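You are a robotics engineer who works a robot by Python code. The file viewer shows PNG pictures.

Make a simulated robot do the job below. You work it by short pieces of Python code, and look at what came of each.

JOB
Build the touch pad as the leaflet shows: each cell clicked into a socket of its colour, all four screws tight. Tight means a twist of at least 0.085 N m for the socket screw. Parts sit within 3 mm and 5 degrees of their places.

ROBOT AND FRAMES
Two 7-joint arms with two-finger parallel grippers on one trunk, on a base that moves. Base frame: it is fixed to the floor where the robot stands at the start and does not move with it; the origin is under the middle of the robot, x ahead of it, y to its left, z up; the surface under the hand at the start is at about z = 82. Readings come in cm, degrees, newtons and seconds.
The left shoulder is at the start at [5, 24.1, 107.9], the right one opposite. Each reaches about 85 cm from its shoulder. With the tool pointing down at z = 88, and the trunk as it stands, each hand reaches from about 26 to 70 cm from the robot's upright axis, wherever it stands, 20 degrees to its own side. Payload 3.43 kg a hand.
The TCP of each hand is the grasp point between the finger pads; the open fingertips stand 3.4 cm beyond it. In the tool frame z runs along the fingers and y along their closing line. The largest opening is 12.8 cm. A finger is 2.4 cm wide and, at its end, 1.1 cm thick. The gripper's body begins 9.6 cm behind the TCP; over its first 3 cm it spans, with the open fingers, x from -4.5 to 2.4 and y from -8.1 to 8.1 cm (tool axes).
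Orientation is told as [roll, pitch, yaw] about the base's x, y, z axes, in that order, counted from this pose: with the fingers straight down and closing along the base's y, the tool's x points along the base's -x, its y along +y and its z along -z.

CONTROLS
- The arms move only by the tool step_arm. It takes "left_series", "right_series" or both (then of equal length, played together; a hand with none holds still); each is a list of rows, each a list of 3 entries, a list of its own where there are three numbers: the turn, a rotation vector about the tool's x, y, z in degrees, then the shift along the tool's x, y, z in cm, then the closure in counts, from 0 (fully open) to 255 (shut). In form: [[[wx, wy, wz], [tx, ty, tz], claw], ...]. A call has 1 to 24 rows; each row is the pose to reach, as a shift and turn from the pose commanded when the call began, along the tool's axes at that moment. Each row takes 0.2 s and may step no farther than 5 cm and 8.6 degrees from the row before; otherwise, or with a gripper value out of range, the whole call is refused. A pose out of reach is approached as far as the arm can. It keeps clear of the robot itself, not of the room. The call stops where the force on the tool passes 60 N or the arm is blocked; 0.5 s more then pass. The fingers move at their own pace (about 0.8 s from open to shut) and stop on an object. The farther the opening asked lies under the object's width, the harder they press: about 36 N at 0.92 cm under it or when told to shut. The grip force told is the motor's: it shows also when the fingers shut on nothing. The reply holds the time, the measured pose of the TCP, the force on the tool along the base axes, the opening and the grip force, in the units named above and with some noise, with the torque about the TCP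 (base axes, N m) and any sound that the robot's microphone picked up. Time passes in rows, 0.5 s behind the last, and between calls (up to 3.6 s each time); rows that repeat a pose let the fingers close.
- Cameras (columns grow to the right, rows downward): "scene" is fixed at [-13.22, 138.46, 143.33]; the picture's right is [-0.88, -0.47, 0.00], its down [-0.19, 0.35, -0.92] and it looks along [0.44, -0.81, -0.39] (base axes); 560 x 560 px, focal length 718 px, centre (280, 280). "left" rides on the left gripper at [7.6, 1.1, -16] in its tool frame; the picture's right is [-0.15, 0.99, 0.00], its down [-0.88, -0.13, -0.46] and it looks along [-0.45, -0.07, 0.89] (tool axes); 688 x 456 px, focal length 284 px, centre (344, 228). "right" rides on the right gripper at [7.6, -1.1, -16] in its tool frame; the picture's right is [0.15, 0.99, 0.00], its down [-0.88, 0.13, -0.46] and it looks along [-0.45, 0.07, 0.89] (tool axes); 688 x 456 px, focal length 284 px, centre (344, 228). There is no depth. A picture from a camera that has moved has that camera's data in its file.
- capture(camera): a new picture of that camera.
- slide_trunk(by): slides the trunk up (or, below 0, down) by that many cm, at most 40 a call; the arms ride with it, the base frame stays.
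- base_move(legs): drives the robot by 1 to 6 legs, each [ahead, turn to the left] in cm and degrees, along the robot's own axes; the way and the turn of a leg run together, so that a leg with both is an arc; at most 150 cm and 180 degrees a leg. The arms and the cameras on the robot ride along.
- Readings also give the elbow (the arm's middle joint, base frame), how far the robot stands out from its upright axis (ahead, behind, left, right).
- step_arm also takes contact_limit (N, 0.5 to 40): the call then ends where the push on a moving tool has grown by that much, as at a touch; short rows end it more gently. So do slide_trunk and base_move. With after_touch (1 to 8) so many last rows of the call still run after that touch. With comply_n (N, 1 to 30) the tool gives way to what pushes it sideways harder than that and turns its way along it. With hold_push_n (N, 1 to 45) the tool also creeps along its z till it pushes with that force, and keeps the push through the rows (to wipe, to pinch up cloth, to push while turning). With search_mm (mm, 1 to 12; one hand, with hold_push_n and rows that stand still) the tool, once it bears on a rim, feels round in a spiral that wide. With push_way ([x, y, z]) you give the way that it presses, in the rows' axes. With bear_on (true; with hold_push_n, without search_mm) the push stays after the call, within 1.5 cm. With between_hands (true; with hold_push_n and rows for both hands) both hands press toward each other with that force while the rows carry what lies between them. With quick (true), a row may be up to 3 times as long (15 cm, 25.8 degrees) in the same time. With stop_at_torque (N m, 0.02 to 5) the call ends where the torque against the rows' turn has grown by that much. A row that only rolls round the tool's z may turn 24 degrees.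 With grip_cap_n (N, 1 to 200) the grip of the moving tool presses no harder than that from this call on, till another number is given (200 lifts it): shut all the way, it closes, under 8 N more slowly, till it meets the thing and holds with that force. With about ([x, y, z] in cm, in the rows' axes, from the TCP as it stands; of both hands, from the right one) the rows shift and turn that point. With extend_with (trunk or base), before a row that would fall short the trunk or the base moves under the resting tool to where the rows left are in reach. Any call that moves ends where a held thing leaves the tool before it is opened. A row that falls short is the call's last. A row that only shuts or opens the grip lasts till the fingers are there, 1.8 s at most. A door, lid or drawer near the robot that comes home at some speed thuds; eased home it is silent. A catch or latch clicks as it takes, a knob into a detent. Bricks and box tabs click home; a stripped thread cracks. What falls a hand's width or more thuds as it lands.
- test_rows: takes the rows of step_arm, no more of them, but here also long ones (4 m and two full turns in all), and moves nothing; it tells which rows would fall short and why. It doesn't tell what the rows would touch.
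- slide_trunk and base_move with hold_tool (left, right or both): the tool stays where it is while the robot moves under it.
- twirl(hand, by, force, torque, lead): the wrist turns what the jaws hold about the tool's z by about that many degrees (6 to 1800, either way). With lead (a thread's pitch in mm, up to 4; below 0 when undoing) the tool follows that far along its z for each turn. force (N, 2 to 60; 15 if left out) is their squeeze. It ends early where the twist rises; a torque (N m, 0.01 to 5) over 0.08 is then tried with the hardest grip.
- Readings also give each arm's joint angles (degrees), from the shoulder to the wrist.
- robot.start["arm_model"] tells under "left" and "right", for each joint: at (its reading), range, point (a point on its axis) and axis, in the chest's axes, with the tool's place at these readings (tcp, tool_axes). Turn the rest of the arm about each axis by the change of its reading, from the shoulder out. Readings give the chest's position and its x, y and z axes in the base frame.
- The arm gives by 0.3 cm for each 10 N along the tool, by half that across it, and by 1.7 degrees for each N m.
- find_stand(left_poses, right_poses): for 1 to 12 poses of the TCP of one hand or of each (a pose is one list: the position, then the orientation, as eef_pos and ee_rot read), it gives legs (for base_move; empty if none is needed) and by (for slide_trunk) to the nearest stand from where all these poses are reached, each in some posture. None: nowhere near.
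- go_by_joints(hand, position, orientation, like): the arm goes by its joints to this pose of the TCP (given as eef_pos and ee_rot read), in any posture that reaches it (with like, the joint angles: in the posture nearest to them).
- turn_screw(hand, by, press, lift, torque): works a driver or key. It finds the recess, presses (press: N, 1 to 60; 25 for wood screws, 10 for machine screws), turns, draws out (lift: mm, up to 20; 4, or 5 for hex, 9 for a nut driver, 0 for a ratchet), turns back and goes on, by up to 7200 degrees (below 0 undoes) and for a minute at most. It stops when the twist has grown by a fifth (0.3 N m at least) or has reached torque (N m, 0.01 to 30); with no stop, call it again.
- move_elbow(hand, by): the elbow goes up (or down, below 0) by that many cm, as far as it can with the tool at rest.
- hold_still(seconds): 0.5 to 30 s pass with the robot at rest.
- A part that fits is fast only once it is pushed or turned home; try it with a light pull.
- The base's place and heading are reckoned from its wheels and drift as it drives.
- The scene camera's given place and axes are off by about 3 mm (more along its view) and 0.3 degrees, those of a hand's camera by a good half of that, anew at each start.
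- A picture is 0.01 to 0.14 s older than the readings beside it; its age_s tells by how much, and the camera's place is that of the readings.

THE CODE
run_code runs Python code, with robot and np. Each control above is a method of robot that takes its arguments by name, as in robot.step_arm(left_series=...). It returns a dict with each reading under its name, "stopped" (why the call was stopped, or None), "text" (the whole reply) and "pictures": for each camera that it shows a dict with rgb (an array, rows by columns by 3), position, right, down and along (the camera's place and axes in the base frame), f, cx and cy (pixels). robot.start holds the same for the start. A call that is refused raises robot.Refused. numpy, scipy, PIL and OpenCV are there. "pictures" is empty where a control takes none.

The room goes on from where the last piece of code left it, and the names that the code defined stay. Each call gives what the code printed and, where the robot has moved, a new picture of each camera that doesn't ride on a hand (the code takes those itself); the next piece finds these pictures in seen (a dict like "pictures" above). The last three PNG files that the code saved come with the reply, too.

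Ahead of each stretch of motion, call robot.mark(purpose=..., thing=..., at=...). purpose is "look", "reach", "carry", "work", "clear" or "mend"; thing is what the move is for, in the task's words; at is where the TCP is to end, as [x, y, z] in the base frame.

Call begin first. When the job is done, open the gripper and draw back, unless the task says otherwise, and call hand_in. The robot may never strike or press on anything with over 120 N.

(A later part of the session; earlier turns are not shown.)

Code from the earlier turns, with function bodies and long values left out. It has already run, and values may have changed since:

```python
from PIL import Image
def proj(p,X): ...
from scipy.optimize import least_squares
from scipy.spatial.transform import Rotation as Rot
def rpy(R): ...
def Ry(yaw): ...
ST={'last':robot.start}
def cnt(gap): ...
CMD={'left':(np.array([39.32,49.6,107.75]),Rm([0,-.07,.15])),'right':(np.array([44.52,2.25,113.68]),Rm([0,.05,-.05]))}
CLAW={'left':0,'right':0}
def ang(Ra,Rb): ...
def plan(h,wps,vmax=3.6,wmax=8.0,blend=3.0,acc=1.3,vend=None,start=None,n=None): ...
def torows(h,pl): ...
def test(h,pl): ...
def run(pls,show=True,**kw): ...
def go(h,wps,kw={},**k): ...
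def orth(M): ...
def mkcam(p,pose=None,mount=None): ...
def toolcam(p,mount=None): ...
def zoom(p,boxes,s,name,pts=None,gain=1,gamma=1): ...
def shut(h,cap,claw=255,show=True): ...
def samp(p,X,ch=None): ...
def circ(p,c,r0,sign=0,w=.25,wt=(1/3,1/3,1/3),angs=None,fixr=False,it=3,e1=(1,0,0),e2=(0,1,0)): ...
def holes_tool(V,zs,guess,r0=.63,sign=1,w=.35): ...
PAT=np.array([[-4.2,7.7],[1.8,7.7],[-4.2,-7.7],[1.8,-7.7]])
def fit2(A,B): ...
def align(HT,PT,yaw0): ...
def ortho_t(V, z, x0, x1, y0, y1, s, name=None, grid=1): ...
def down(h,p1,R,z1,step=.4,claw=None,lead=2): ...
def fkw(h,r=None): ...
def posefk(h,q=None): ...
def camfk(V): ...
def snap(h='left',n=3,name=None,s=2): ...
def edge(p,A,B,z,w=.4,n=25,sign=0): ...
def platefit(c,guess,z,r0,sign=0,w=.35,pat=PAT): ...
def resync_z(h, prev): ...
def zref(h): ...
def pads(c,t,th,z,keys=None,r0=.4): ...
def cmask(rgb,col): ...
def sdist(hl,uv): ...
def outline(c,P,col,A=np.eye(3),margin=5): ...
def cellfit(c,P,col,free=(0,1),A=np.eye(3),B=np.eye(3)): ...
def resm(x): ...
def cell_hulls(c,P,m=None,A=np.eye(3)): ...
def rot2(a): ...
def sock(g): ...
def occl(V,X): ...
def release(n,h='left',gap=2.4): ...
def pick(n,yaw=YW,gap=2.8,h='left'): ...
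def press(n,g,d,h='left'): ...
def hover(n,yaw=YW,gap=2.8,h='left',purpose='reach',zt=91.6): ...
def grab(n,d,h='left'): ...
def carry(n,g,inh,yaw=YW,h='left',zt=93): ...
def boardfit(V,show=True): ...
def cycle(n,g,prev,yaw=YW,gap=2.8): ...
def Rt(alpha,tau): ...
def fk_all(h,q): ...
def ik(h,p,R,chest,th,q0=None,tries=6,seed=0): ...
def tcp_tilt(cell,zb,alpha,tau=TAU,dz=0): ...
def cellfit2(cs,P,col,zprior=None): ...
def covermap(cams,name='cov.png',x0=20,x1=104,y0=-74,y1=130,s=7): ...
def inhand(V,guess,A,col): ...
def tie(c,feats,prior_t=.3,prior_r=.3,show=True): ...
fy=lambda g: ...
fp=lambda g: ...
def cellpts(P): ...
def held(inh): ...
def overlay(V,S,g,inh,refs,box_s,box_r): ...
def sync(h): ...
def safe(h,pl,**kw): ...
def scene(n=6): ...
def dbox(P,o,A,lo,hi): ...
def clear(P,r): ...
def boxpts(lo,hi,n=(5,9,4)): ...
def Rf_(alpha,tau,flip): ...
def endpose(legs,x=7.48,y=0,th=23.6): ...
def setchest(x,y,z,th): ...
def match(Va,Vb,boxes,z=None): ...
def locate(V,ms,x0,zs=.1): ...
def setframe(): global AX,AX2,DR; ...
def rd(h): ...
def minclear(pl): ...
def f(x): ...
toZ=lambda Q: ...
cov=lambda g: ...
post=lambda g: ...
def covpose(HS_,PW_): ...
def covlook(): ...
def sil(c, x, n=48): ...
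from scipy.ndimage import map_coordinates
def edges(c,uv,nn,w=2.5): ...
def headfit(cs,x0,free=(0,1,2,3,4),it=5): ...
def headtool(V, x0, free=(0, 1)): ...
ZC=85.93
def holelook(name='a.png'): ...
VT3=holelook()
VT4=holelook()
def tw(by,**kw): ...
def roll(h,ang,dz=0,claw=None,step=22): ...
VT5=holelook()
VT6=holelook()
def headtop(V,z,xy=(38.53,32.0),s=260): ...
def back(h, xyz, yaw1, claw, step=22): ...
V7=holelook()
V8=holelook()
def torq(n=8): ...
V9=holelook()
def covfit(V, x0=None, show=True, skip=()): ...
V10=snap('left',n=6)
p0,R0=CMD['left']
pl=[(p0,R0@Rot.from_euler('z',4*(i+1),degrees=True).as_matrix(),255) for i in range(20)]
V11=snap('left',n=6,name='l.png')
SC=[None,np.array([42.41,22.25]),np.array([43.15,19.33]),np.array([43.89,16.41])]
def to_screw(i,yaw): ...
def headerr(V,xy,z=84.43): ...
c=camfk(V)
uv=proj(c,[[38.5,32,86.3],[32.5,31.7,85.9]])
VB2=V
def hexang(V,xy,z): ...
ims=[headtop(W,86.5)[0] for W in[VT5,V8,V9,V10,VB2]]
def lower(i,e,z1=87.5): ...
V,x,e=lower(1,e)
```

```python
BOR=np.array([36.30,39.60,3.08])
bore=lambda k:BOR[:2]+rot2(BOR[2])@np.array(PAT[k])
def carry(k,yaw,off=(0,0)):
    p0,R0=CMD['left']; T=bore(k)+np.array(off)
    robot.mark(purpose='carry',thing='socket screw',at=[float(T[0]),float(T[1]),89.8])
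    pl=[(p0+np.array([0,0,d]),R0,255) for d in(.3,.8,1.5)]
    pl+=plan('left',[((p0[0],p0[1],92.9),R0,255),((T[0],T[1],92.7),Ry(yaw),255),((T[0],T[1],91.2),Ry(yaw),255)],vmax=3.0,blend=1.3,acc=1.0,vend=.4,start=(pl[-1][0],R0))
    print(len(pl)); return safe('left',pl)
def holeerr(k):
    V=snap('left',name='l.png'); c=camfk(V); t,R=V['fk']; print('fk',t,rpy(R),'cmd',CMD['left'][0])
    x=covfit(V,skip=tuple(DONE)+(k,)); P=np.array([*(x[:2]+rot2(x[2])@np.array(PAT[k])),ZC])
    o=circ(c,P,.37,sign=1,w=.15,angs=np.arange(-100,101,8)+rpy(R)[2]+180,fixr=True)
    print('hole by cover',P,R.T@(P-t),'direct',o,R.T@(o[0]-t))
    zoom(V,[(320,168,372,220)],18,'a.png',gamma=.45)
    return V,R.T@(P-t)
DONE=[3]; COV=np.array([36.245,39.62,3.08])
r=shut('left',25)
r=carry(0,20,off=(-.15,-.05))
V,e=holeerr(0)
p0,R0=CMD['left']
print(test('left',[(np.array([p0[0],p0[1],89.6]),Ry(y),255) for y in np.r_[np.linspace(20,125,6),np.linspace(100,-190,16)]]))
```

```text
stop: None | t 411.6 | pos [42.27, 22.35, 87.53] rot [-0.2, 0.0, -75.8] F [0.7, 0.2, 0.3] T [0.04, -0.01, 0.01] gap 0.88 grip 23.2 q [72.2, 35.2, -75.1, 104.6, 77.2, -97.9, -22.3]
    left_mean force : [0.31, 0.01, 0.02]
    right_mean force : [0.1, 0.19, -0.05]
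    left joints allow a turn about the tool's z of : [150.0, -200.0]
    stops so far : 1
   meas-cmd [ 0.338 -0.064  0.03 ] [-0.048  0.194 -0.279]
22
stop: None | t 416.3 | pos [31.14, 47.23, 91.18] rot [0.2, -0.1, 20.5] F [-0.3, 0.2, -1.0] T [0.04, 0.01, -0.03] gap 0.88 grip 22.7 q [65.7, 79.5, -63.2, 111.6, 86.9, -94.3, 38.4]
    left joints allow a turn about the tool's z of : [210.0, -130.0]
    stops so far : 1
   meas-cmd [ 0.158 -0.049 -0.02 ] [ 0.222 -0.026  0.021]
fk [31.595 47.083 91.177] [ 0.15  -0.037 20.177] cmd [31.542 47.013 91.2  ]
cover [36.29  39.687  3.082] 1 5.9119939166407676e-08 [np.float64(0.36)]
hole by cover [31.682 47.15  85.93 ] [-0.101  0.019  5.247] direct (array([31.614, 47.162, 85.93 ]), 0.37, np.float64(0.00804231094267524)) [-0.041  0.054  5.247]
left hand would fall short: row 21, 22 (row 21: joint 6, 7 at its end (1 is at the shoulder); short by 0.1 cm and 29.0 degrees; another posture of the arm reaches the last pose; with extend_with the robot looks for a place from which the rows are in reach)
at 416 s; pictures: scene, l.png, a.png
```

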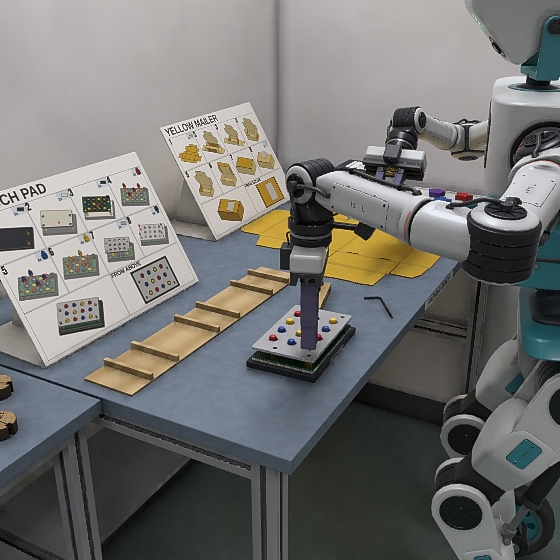

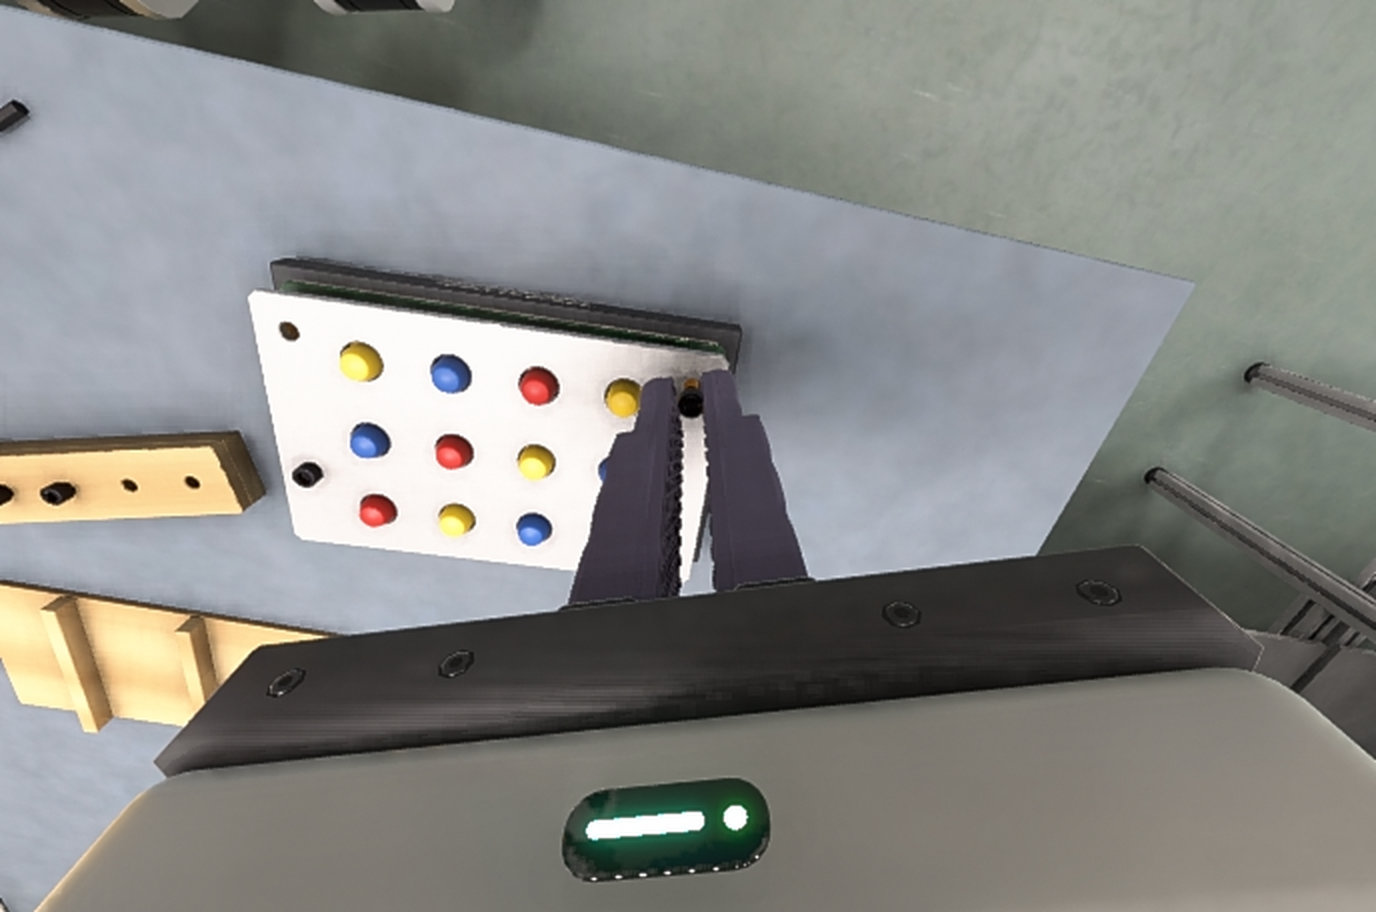

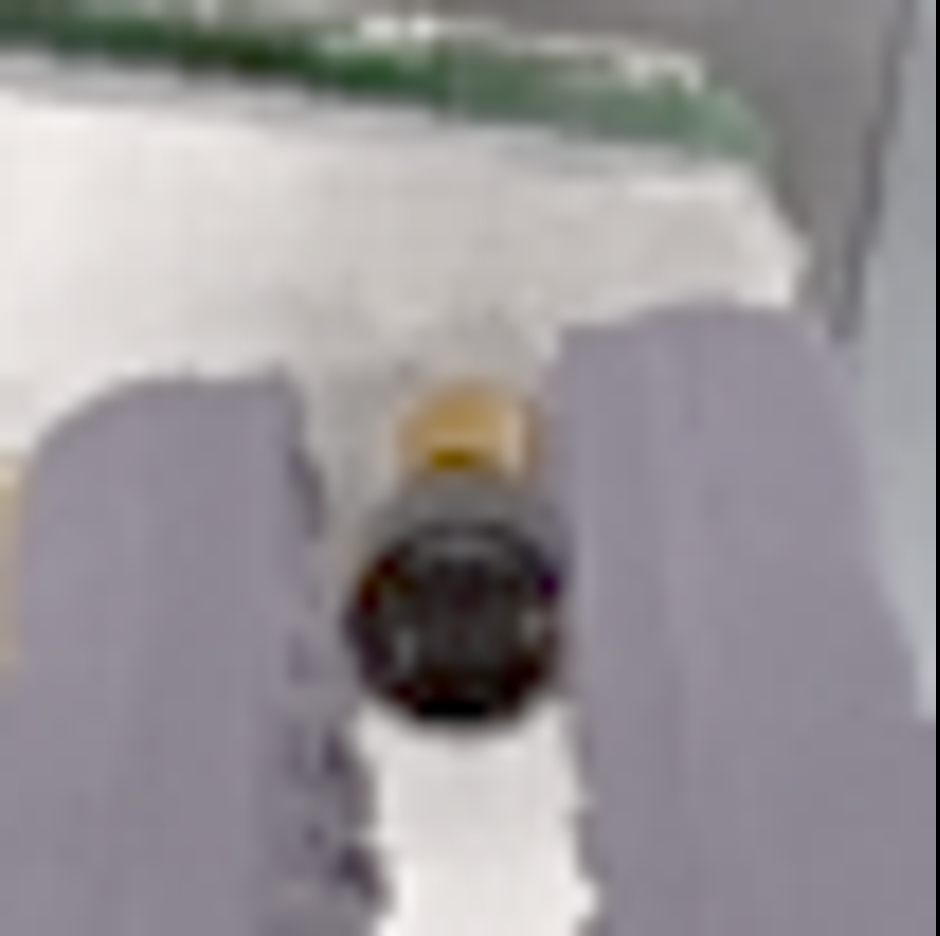

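```python
def insert(d_tool,z1=89.5):
    p0,R0=CMD['left']; d=R0@np.array([d_tool[0],d_tool[1],0])
    p1=p0+np.array([d[0],d[1],-.3]); pv=zref('left')
    r=run({'left':down('left',p1,R0,z1,step=.15,lead=2)},contact_limit=3)
    if r['stopped']: resync_z('left',pv)
    V=snap('left',name='l.png'); print('fk',V['fk'][0],'cmd',CMD['left'][0]); zoom(V,[(320,172,372,224)],18,'a.png',gamma=.45)
    S=scene(); u,v=proj(S,V['fk'][0]-[0,0,3]).astype(int); zoom(S,[(u-25,v-25,u+25,v+25)],18,'c.png',gamma=.7)
    return V
V=insert((-.19,.08))
```

```text
stop: stopped in row 11 (left hand): the force on the tool changed by as much as was asked; the commanded pose now lies on the row's line, as far along as the tool got | t 419.1 | pos [31.31, 47.5, 89.73] rot [-0.5, -0.1, 20.5] F [0.8, -2.3, -0.3] T [-0.05, -0.05, -0.01] gap 0.88 grip 23.2 q [63.9, 79.4, -64.0, 110.8, 86.1, -91.6, 37.5]
    left joints allow a turn about the tool's z of : [210.0, -130.0]
    stops so far : 1
    stopped in row 11 (left hand) : the force on the tool changed by as much as was asked; the commanded pose now lies on the row's line, as far along as the tool got
   meas-cmd [0.179 0.08  0.23 ] [-0.436 -0.265  0.02 ]
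fk [31.81  47.166 89.645] cmd [31.694 47.153 89.668]
at 419 s; pictures: scene, l.png, a.png, c.png
```

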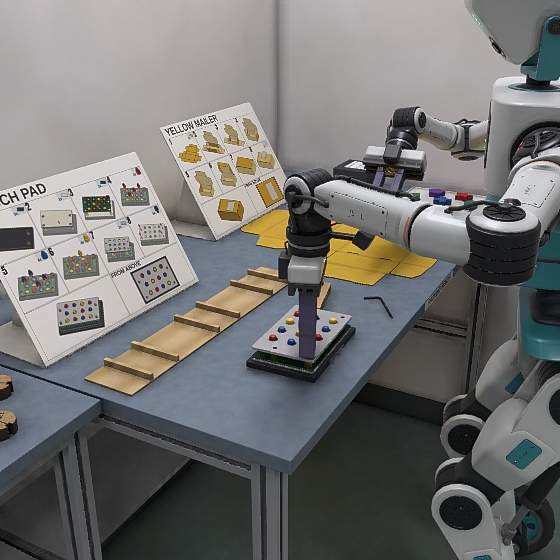

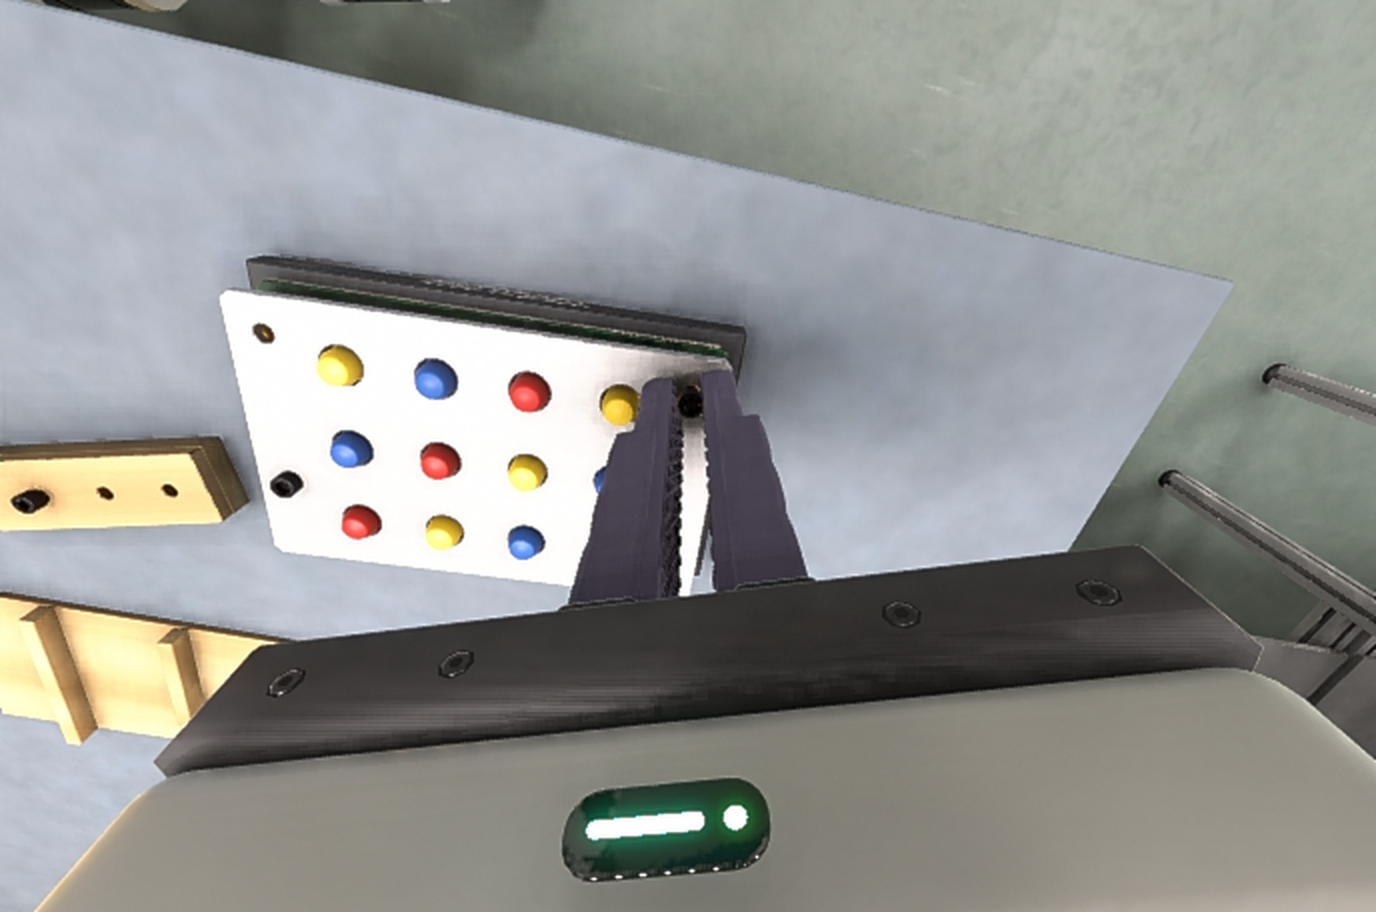

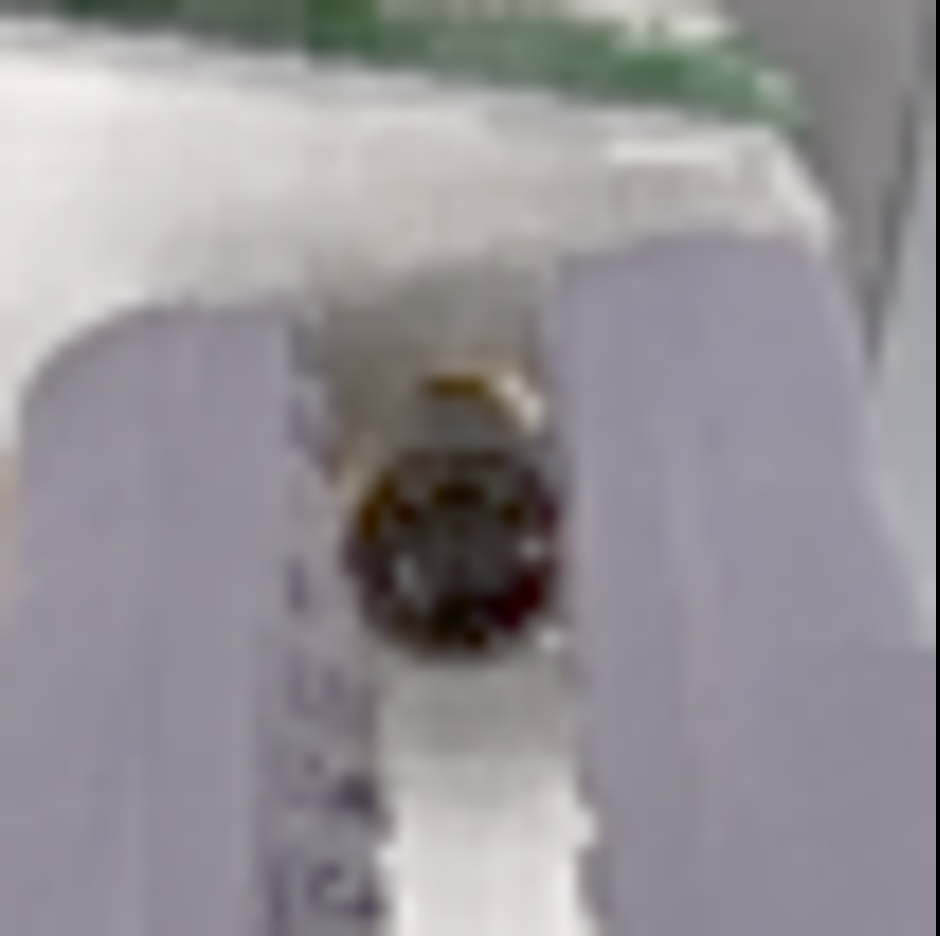

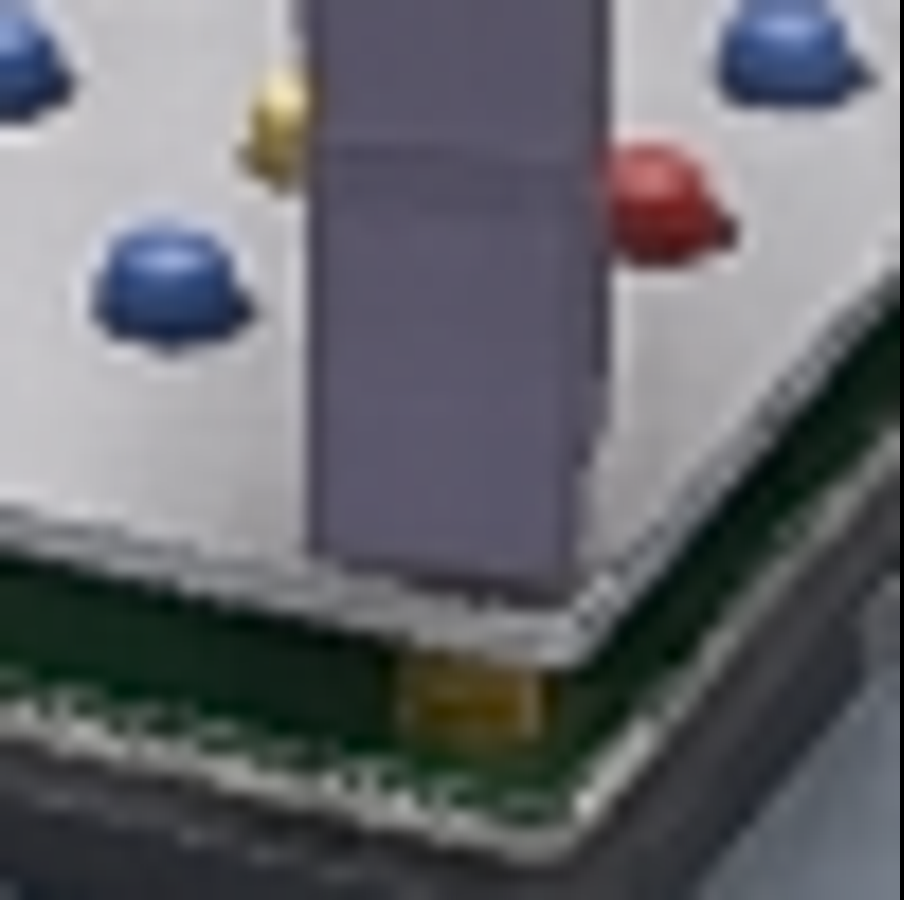

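```python
def yawc():
    y=rpy(CMD['left'][1])[2]; return y-360 if y>155 else y
def fwd(y1,tq=0.12,step=10,d=(0,0,0),show=True):
    p0,R0=CMD['left']; y0=yawc(); p1=p0+np.array(d); pl=[]
    if np.any(d): y0-=5; pl.append((p1,Ry(y0),255))
    n=int(np.ceil((y0-y1)/step)); pl+=[(p1,Ry(y0+(y1-y0)*(i+1)/n),255) for i in range(n)]
    ys=ST['last']['left_ee_rot'][2]
    r=run({'left':pl},stop_at_torque=tq,show=False)
    if r['stopped']: CMD['left']=(p1,Ry(rpy(rd('left')[1])[2]))
    ang=(ys-r['left_ee_rot'][2])%360; TOT[0]+=ang
    print('fwd',round(ang),'total',round(TOT[0]),'| stop',r['stopped'],'| t',r['clock'],'pos',r['left_eef_pos'],r['left_ee_rot'],'F',r['left_force'],'T',r['left_ft_torque'],'gap',r['left_finger_gap'],{k:r[k] for k in r if 'sound' in k or 'heard' in k or 'reach' in k})
    return r
def swing(y1,z,lift=0.0,gap=1.6):
    p0,R0=CMD['left']; y0=yawc(); c=cnt(gap)
    pl=[(p0,R0,c)]
    pu=np.array([p0[0],p0[1],max(p0[2],z)+lift]) if lift else np.array([p0[0],p0[1],z])
    y0+=7; pl.append((pu,Ry(y0),c)); ye=y1-(6 if lift else 0)
    n=int(np.ceil((ye-y0)/23)); pl+=[(pu,Ry(y0+(ye-y0)*(i+1)/n),c) for i in range(n)]
    if lift:
        pd=np.array([p0[0],p0[1],z]); pl+=[(pu+(pd-pu)*.6,Ry(y1-2),c),(pd,Ry(y1),c)]
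    r=run({'left':pl},grip_cap_n=200,show=False)
    print('swing | stop',r['stopped'],'| t',r['clock'],'pos',r['left_eef_pos'],r['left_ee_rot'],'F',r['left_force'],'q',r['left_joint angles'],{k:r[k] for k in r if 'sound' in k or 'heard' in k or 'reach' in k})
    return r
def headpix(V,zt=2.95):
    (x,res),q=headtool(V,[.05,0,-zt,.47,.6]); return np.array([x[0],-x[1]]),res
print('axis from the first screw',headpix(VT4,2.87),headpix(VT5,2.87))
TOT=[0.]
p0,R0=CMD['left']
robot.mark(purpose='work',thing='socket screw',at=[float(p0[0]),float(p0[1]),89.45])
r=fwd(-110,d=(0,-.06,-.05))
if not r['stopped']:
    r=swing(118,CMD['left'][0][2],lift=.7)
V=snap('left',name='l.png'); zoom(V,[(320,172,372,224)],18,'a.png',gamma=.45); print(headpix(V),V['fk'][0],CMD['left'][0])
S=scene(); u,v=proj(S,V['fk'][0]-[0,0,3]).astype(int); zoom(S,[(u-25,v-25,u+25,v+25)],18,'c.png',gamma=.7)
```

```text
axis from the first screw (array([ 0.026, -0.022]), np.float64(0.12837788100711256)) (array([ 0.019, -0.025]), np.float64(0.09622239462196219))
fwd 130 total 130 | stop None | t 422.2 pos [31.09, 47.24, 89.6] [0.1, -0.7, -109.4] F [-1.9, -4.0, -1.4] T [-0.08, 0.09, 0.05] gap 0.88 {}
swing | stop None | t 426.0 pos [31.28, 47.3, 89.74] [0.1, -0.1, 118.7] F [0.5, 0.1, 0.4] q [57.0, 78.3, -56.3, 110.9, 84.6, -93.5, 136.0] {}
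(array([-0.103,  0.071]), np.float64(0.09432580212632406)) [31.797 47.105 89.506] [31.694 47.093 89.618]
at 426 s; pictures: scene, l.png, a.png, c.png
```

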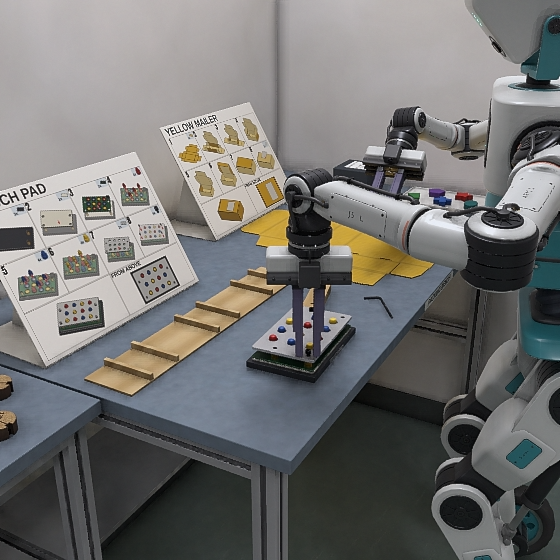

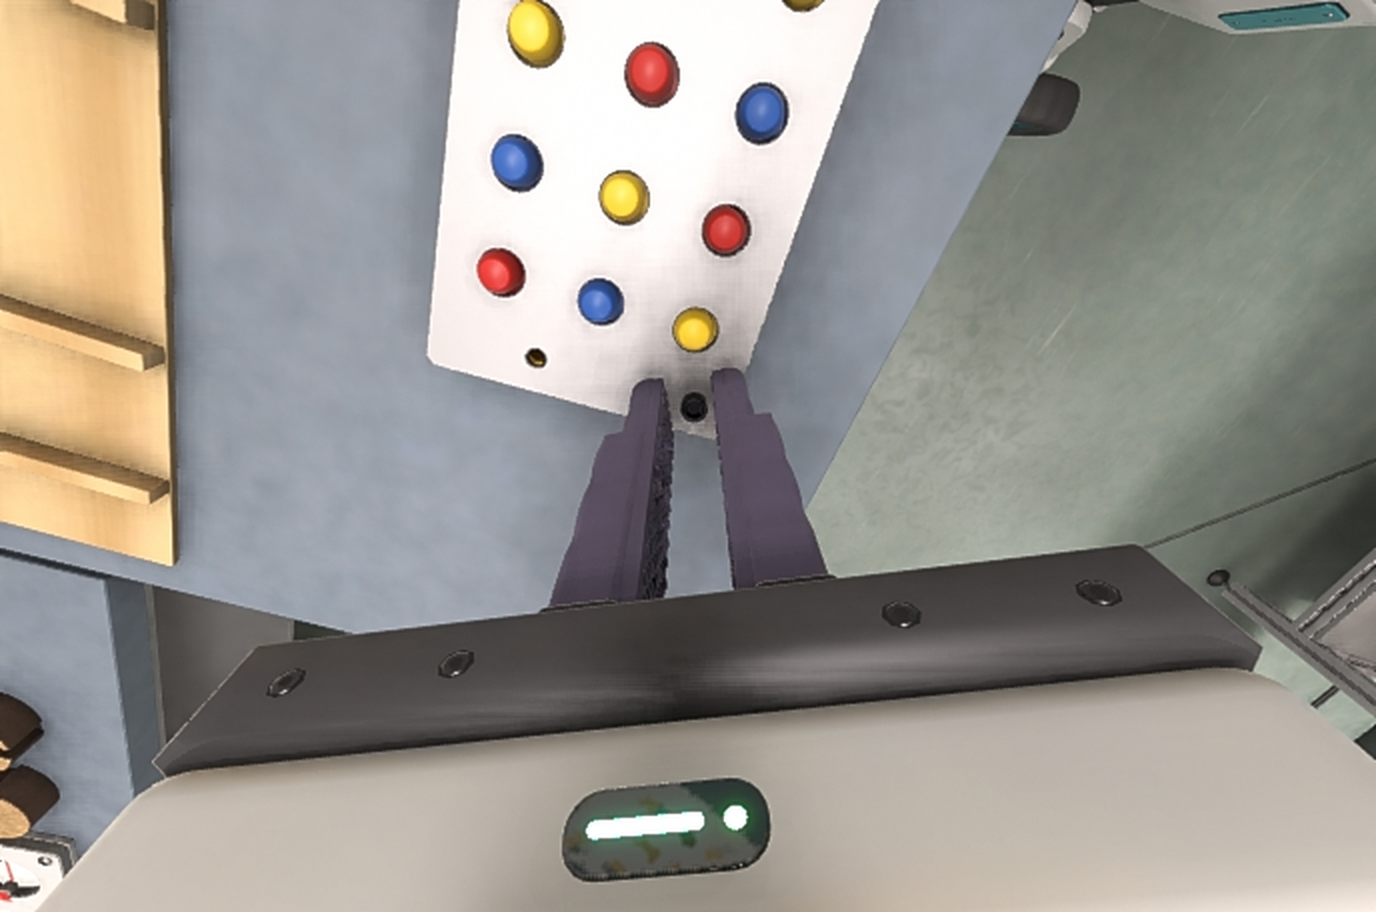

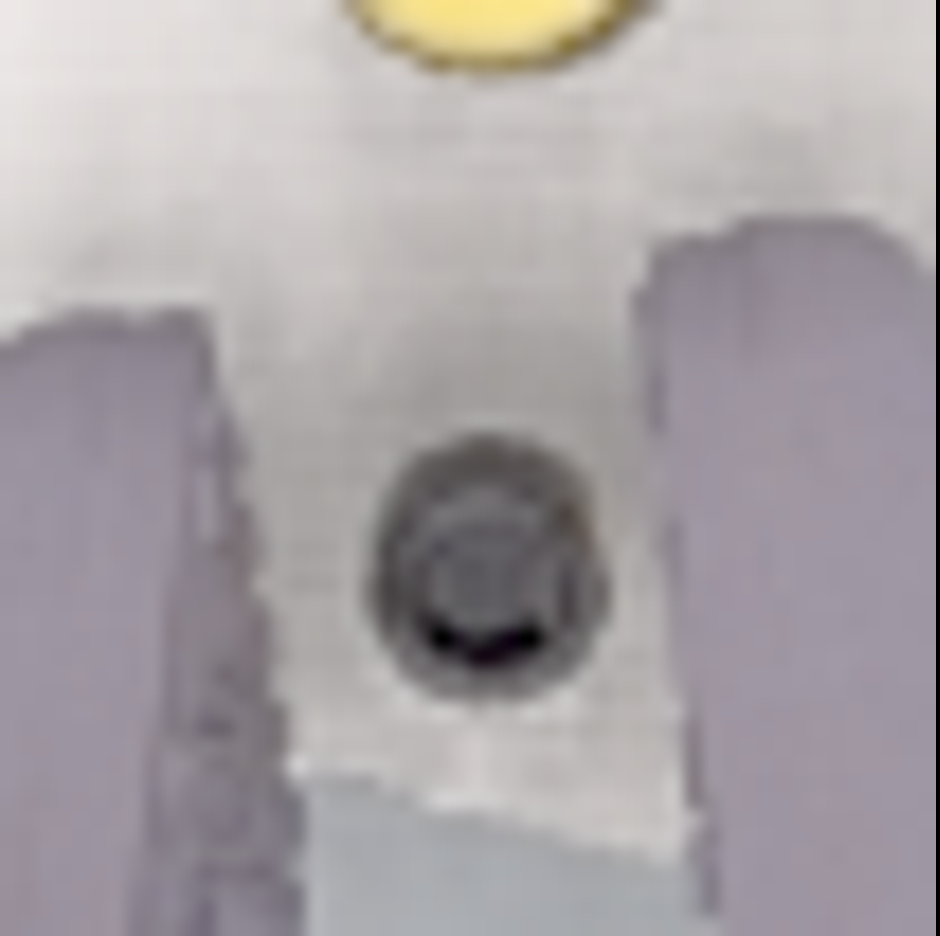

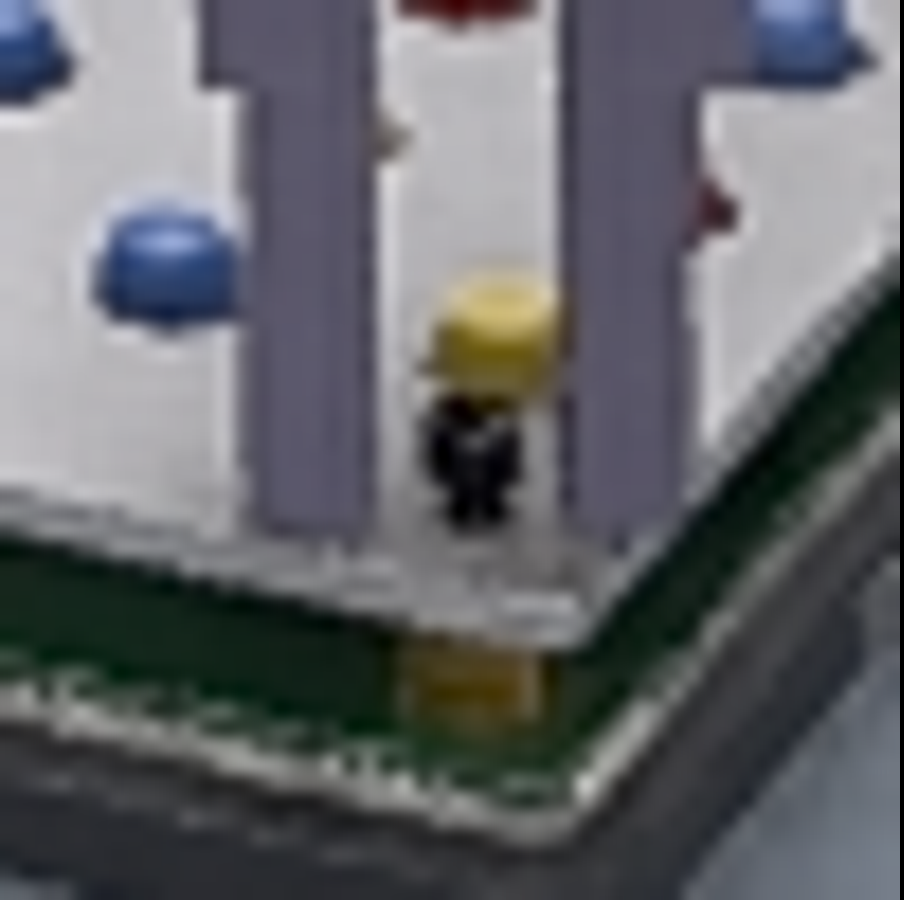

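```python
AXIS=np.array([.022,-.023])
def regrip(V=None,gain=.8):
    V=V or snap('left',n=2); zt=ST['last']['left_eef_pos'][2]-max(86.48,86.75-TOT[0]/360*.07)
    e,res=headpix(V,zt); e=e-AXIS; p0,R0=CMD['left']; pl=[]
    print('  head off',e,round(res,2),'zt',round(zt,2))
    assert np.abs(e).max()<.33 and res<.3
    p1=p0
    if np.hypot(*e)>.06:
        p1=p0+gain*R0@np.array([e[0],e[1],0]); pl.append((p1,R0,CLAW['left']))
    pl.append((p1,R0,255))
    r=run({'left':pl},grip_cap_n=200,show=False); print('  shut gap',r['left_finger_gap'],'F',r['left_force'],'T',r['left_ft_torque']); return r
def cycles(n,ya,yb,lift,zmin):
    for i in range(n):
        regrip()
        r=fwd(yb)
        if r['stopped']: return r
        r=swing(ya,max(zmin,CMD['left'][0][2]-.05),lift=lift)
        if r['stopped']: return r
    return r
r=cycles(3,118,-110,.75,89.38)
def view():
    V=snap('left',name='l.png'); zoom(V,[(320,172,372,224)],18,'a.png',gamma=.45)
    S=scene(); u,v=proj(S,V['fk'][0]-[0,0,3]).astype(int); zoom(S,[(u-25,v-25,u+25,v+25)],18,'c.png',gamma=.7); return V
V=view(); covfit(V,skip=(0,3))
```

```text
head off [-0.151  0.09 ] 0.11 zt 3.02
  shut gap 0.87 F [-1.0, -1.7, 0.5] T [-0.05, 0.08, -0.02]
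fwd 228 total 358 | stop None | t 431.8 pos [31.28, 47.28, 89.73] [0.1, -0.6, -109.8] F [0.4, -5.8, 0.6] T [-0.2, -0.04, 0.06] gap 0.8 {}
swing | stop None | t 436.0 pos [30.94, 47.56, 89.64] [0.2, 0.3, 118.8] F [-0.9, 0.8, 0.5] q [56.0, 78.8, -55.2, 110.9, 85.0, -93.5, 135.6] {}
  head off [ 0.144 -0.036] 0.07 zt 2.96
  shut gap 0.86 F [-1.9, -0.6, -0.1] T [-0.05, -0.03, 0.01]
fwd 228 total 587 | stop None | t 441.9 pos [31.22, 47.29, 89.59] [0.2, -0.4, -109.6] F [-1.3, -2.6, -0.4] T [-0.07, 0.1, 0.02] gap 0.85 {}
swing | stop None | t 445.4 pos [31.42, 47.26, 89.64] [-0.1, -0.1, 118.5] F [0.3, 0.0, -0.7] q [60.1, 78.7, -59.6, 111.3, 85.0, -93.0, 136.2] {}
  head off [-0.193  0.092] 0.1 zt 3.0
  shut gap 0.85 F [-1.1, -0.7, 0.2] T [-0.09, 0.05, -0.02]
fwd 228 total 815 | stop None | t 451.4 pos [31.2, 47.25, 89.52] [0.2, -0.6, -109.8] F [0.4, -6.0, 0.1] T [-0.26, -0.03, 0.06] gap 0.84 {}
swing | stop None | t 455.3 pos [31.14, 47.4, 89.49] [0.1, 0.0, 118.7] F [0.0, -0.8, -0.2] q [52.9, 78.3, -52.5, 111.0, 83.8, -93.6, 135.7] {}
cover [36.172 39.709  3.316] 8 0.04068399044248627 [np.float64(0.36), np.float64(0.81), np.float64(0.79), np.float64(0.79), np.float64(0.79), np.float64(0.8), np.float64(0.79), np.float64(0.79)]
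at 455 s; pictures: scene, l.png, a.png, c.png
```

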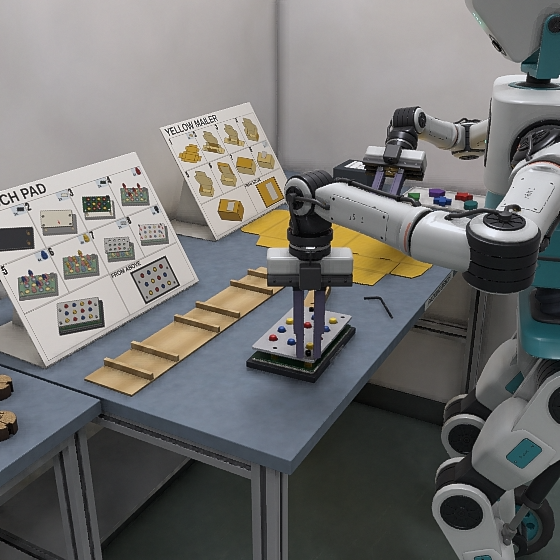

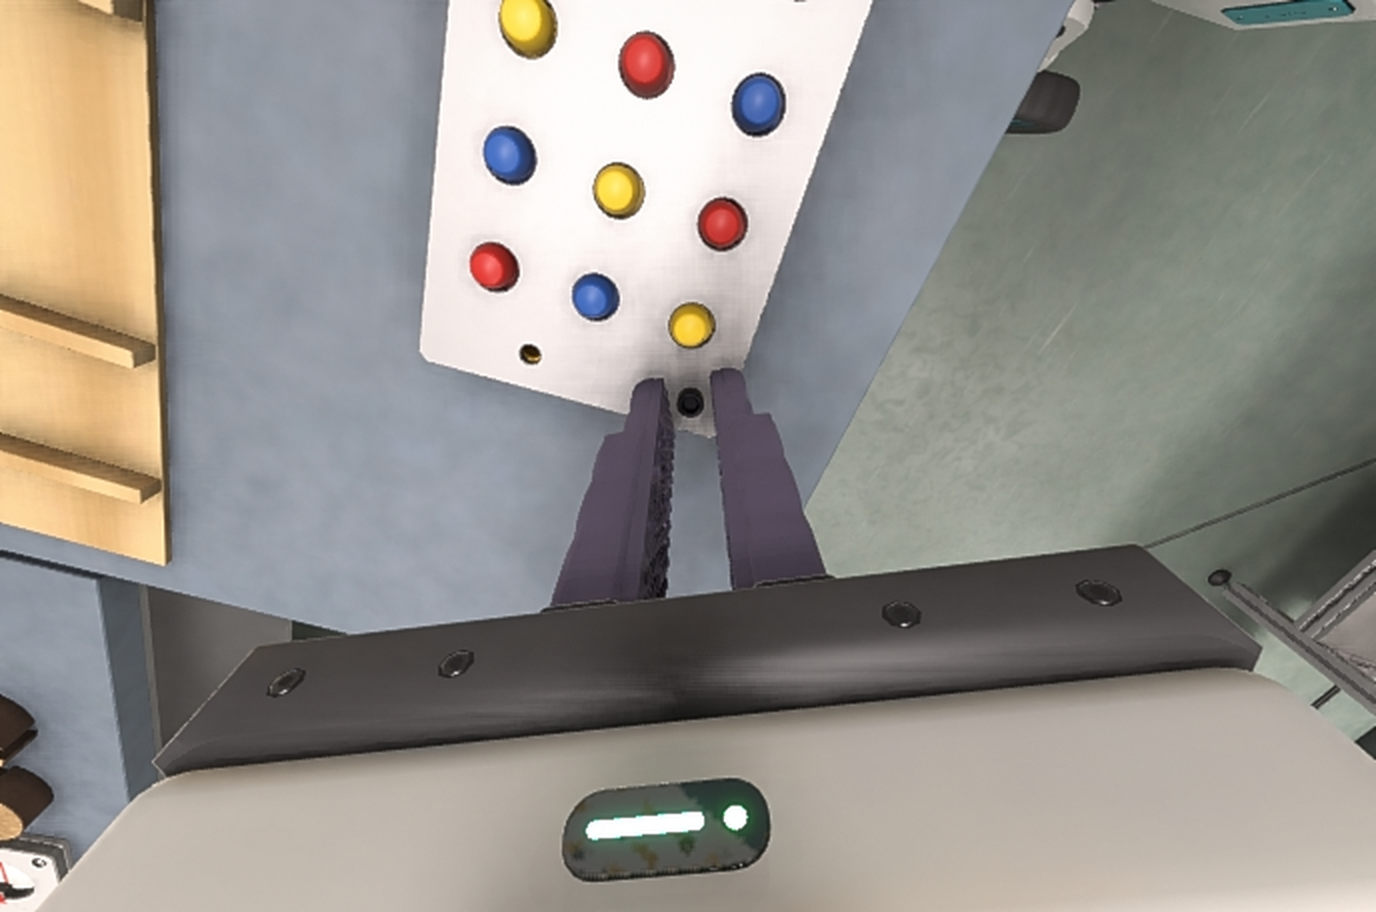

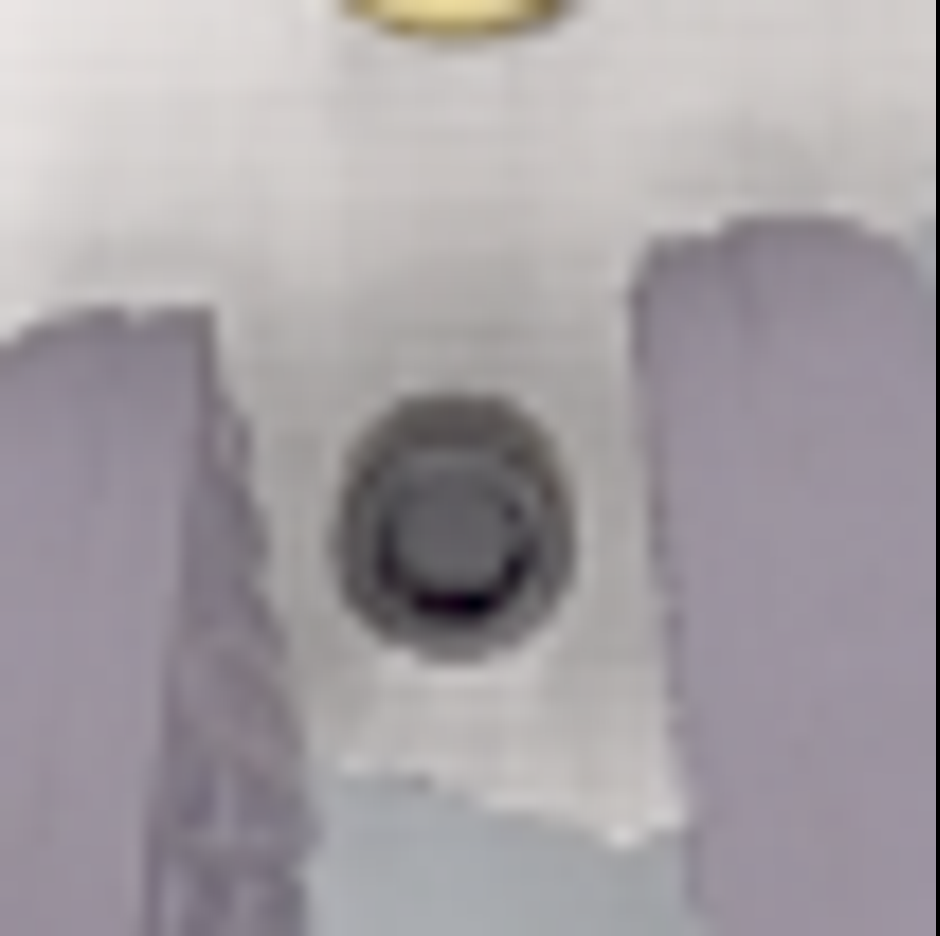

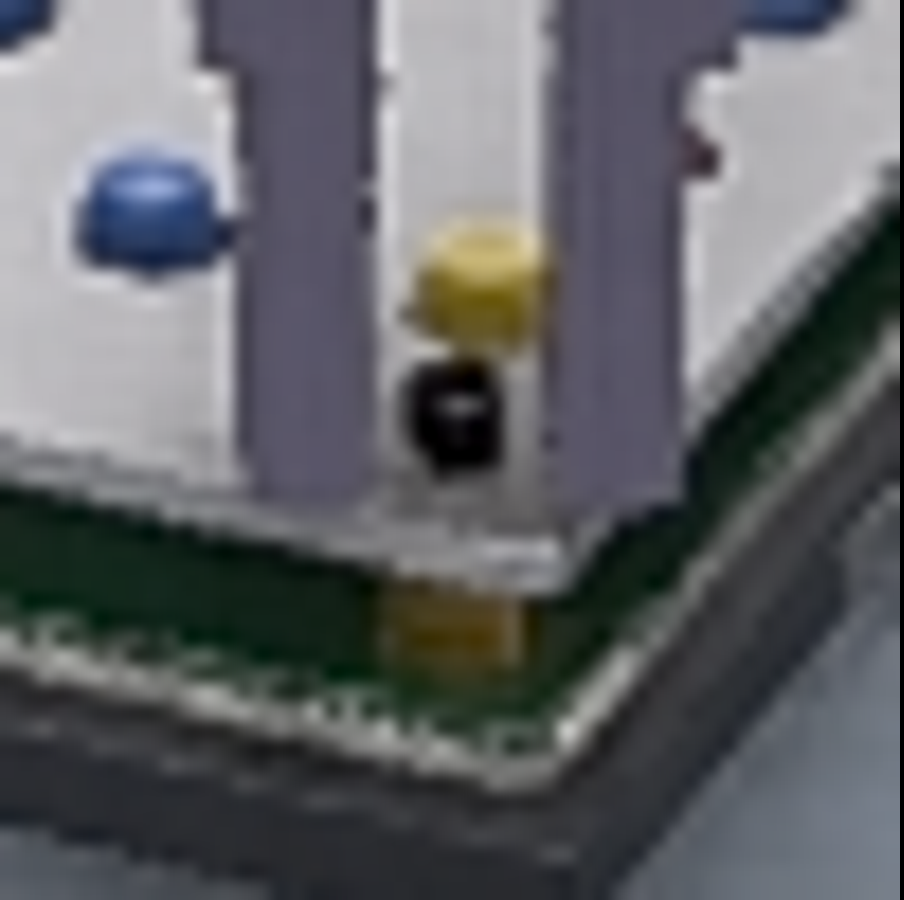

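```python
AXIS=np.array([-.02,-.023])
def cycles(n,ya,yb,lift,zmin,gain=.6):
    for i in range(n):
        regrip(gain=gain)
        r=fwd(yb)
        if r['stopped']: return r
        r=swing(ya,max(zmin,CMD['left'][0][2]-.05),lift=lift)
        if r['stopped']: return r
    return r
r=cycles(2,118,-110,.85,89.40)
V=view()
```

```text
head off [ 0.142 -0.012] 0.08 zt 2.9
  shut gap 0.89 F [0.0, 1.2, 0.1] T [0.04, 0.03, 0.02]
fwd 229 total 1044 | stop None | t 461.2 pos [31.16, 47.23, 89.39] [0.3, -0.4, -109.9] F [0.7, -5.1, -1.1] T [-0.12, 0.0, 0.0] gap 0.89 {}
swing | stop None | t 465.0 pos [31.35, 47.22, 89.47] [0.3, 0.1, 118.7] F [-0.1, -0.3, 0.9] q [53.4, 77.9, -52.7, 111.0, 83.9, -94.0, 136.0] {}
  head off [-0.085  0.001] 0.08 zt 2.92
  shut gap 0.89 F [-3.3, -1.1, 0.3] T [0.01, 0.0, 0.02]
fwd 229 total 1272 | stop None | t 470.7 pos [31.13, 47.32, 89.3] [0.2, -0.1, -109.9] F [1.6, -4.7, -0.5] T [-0.14, -0.03, 0.04] gap 0.89 {}
swing | stop None | t 474.6 pos [31.16, 47.57, 89.34] [0.0, 0.2, 118.6] F [-0.1, 0.0, -0.1] q [48.7, 77.7, -47.7, 110.8, 83.2, -94.4, 135.2] {}
at 475 s; pictures: scene, l.png, a.png, c.png
```

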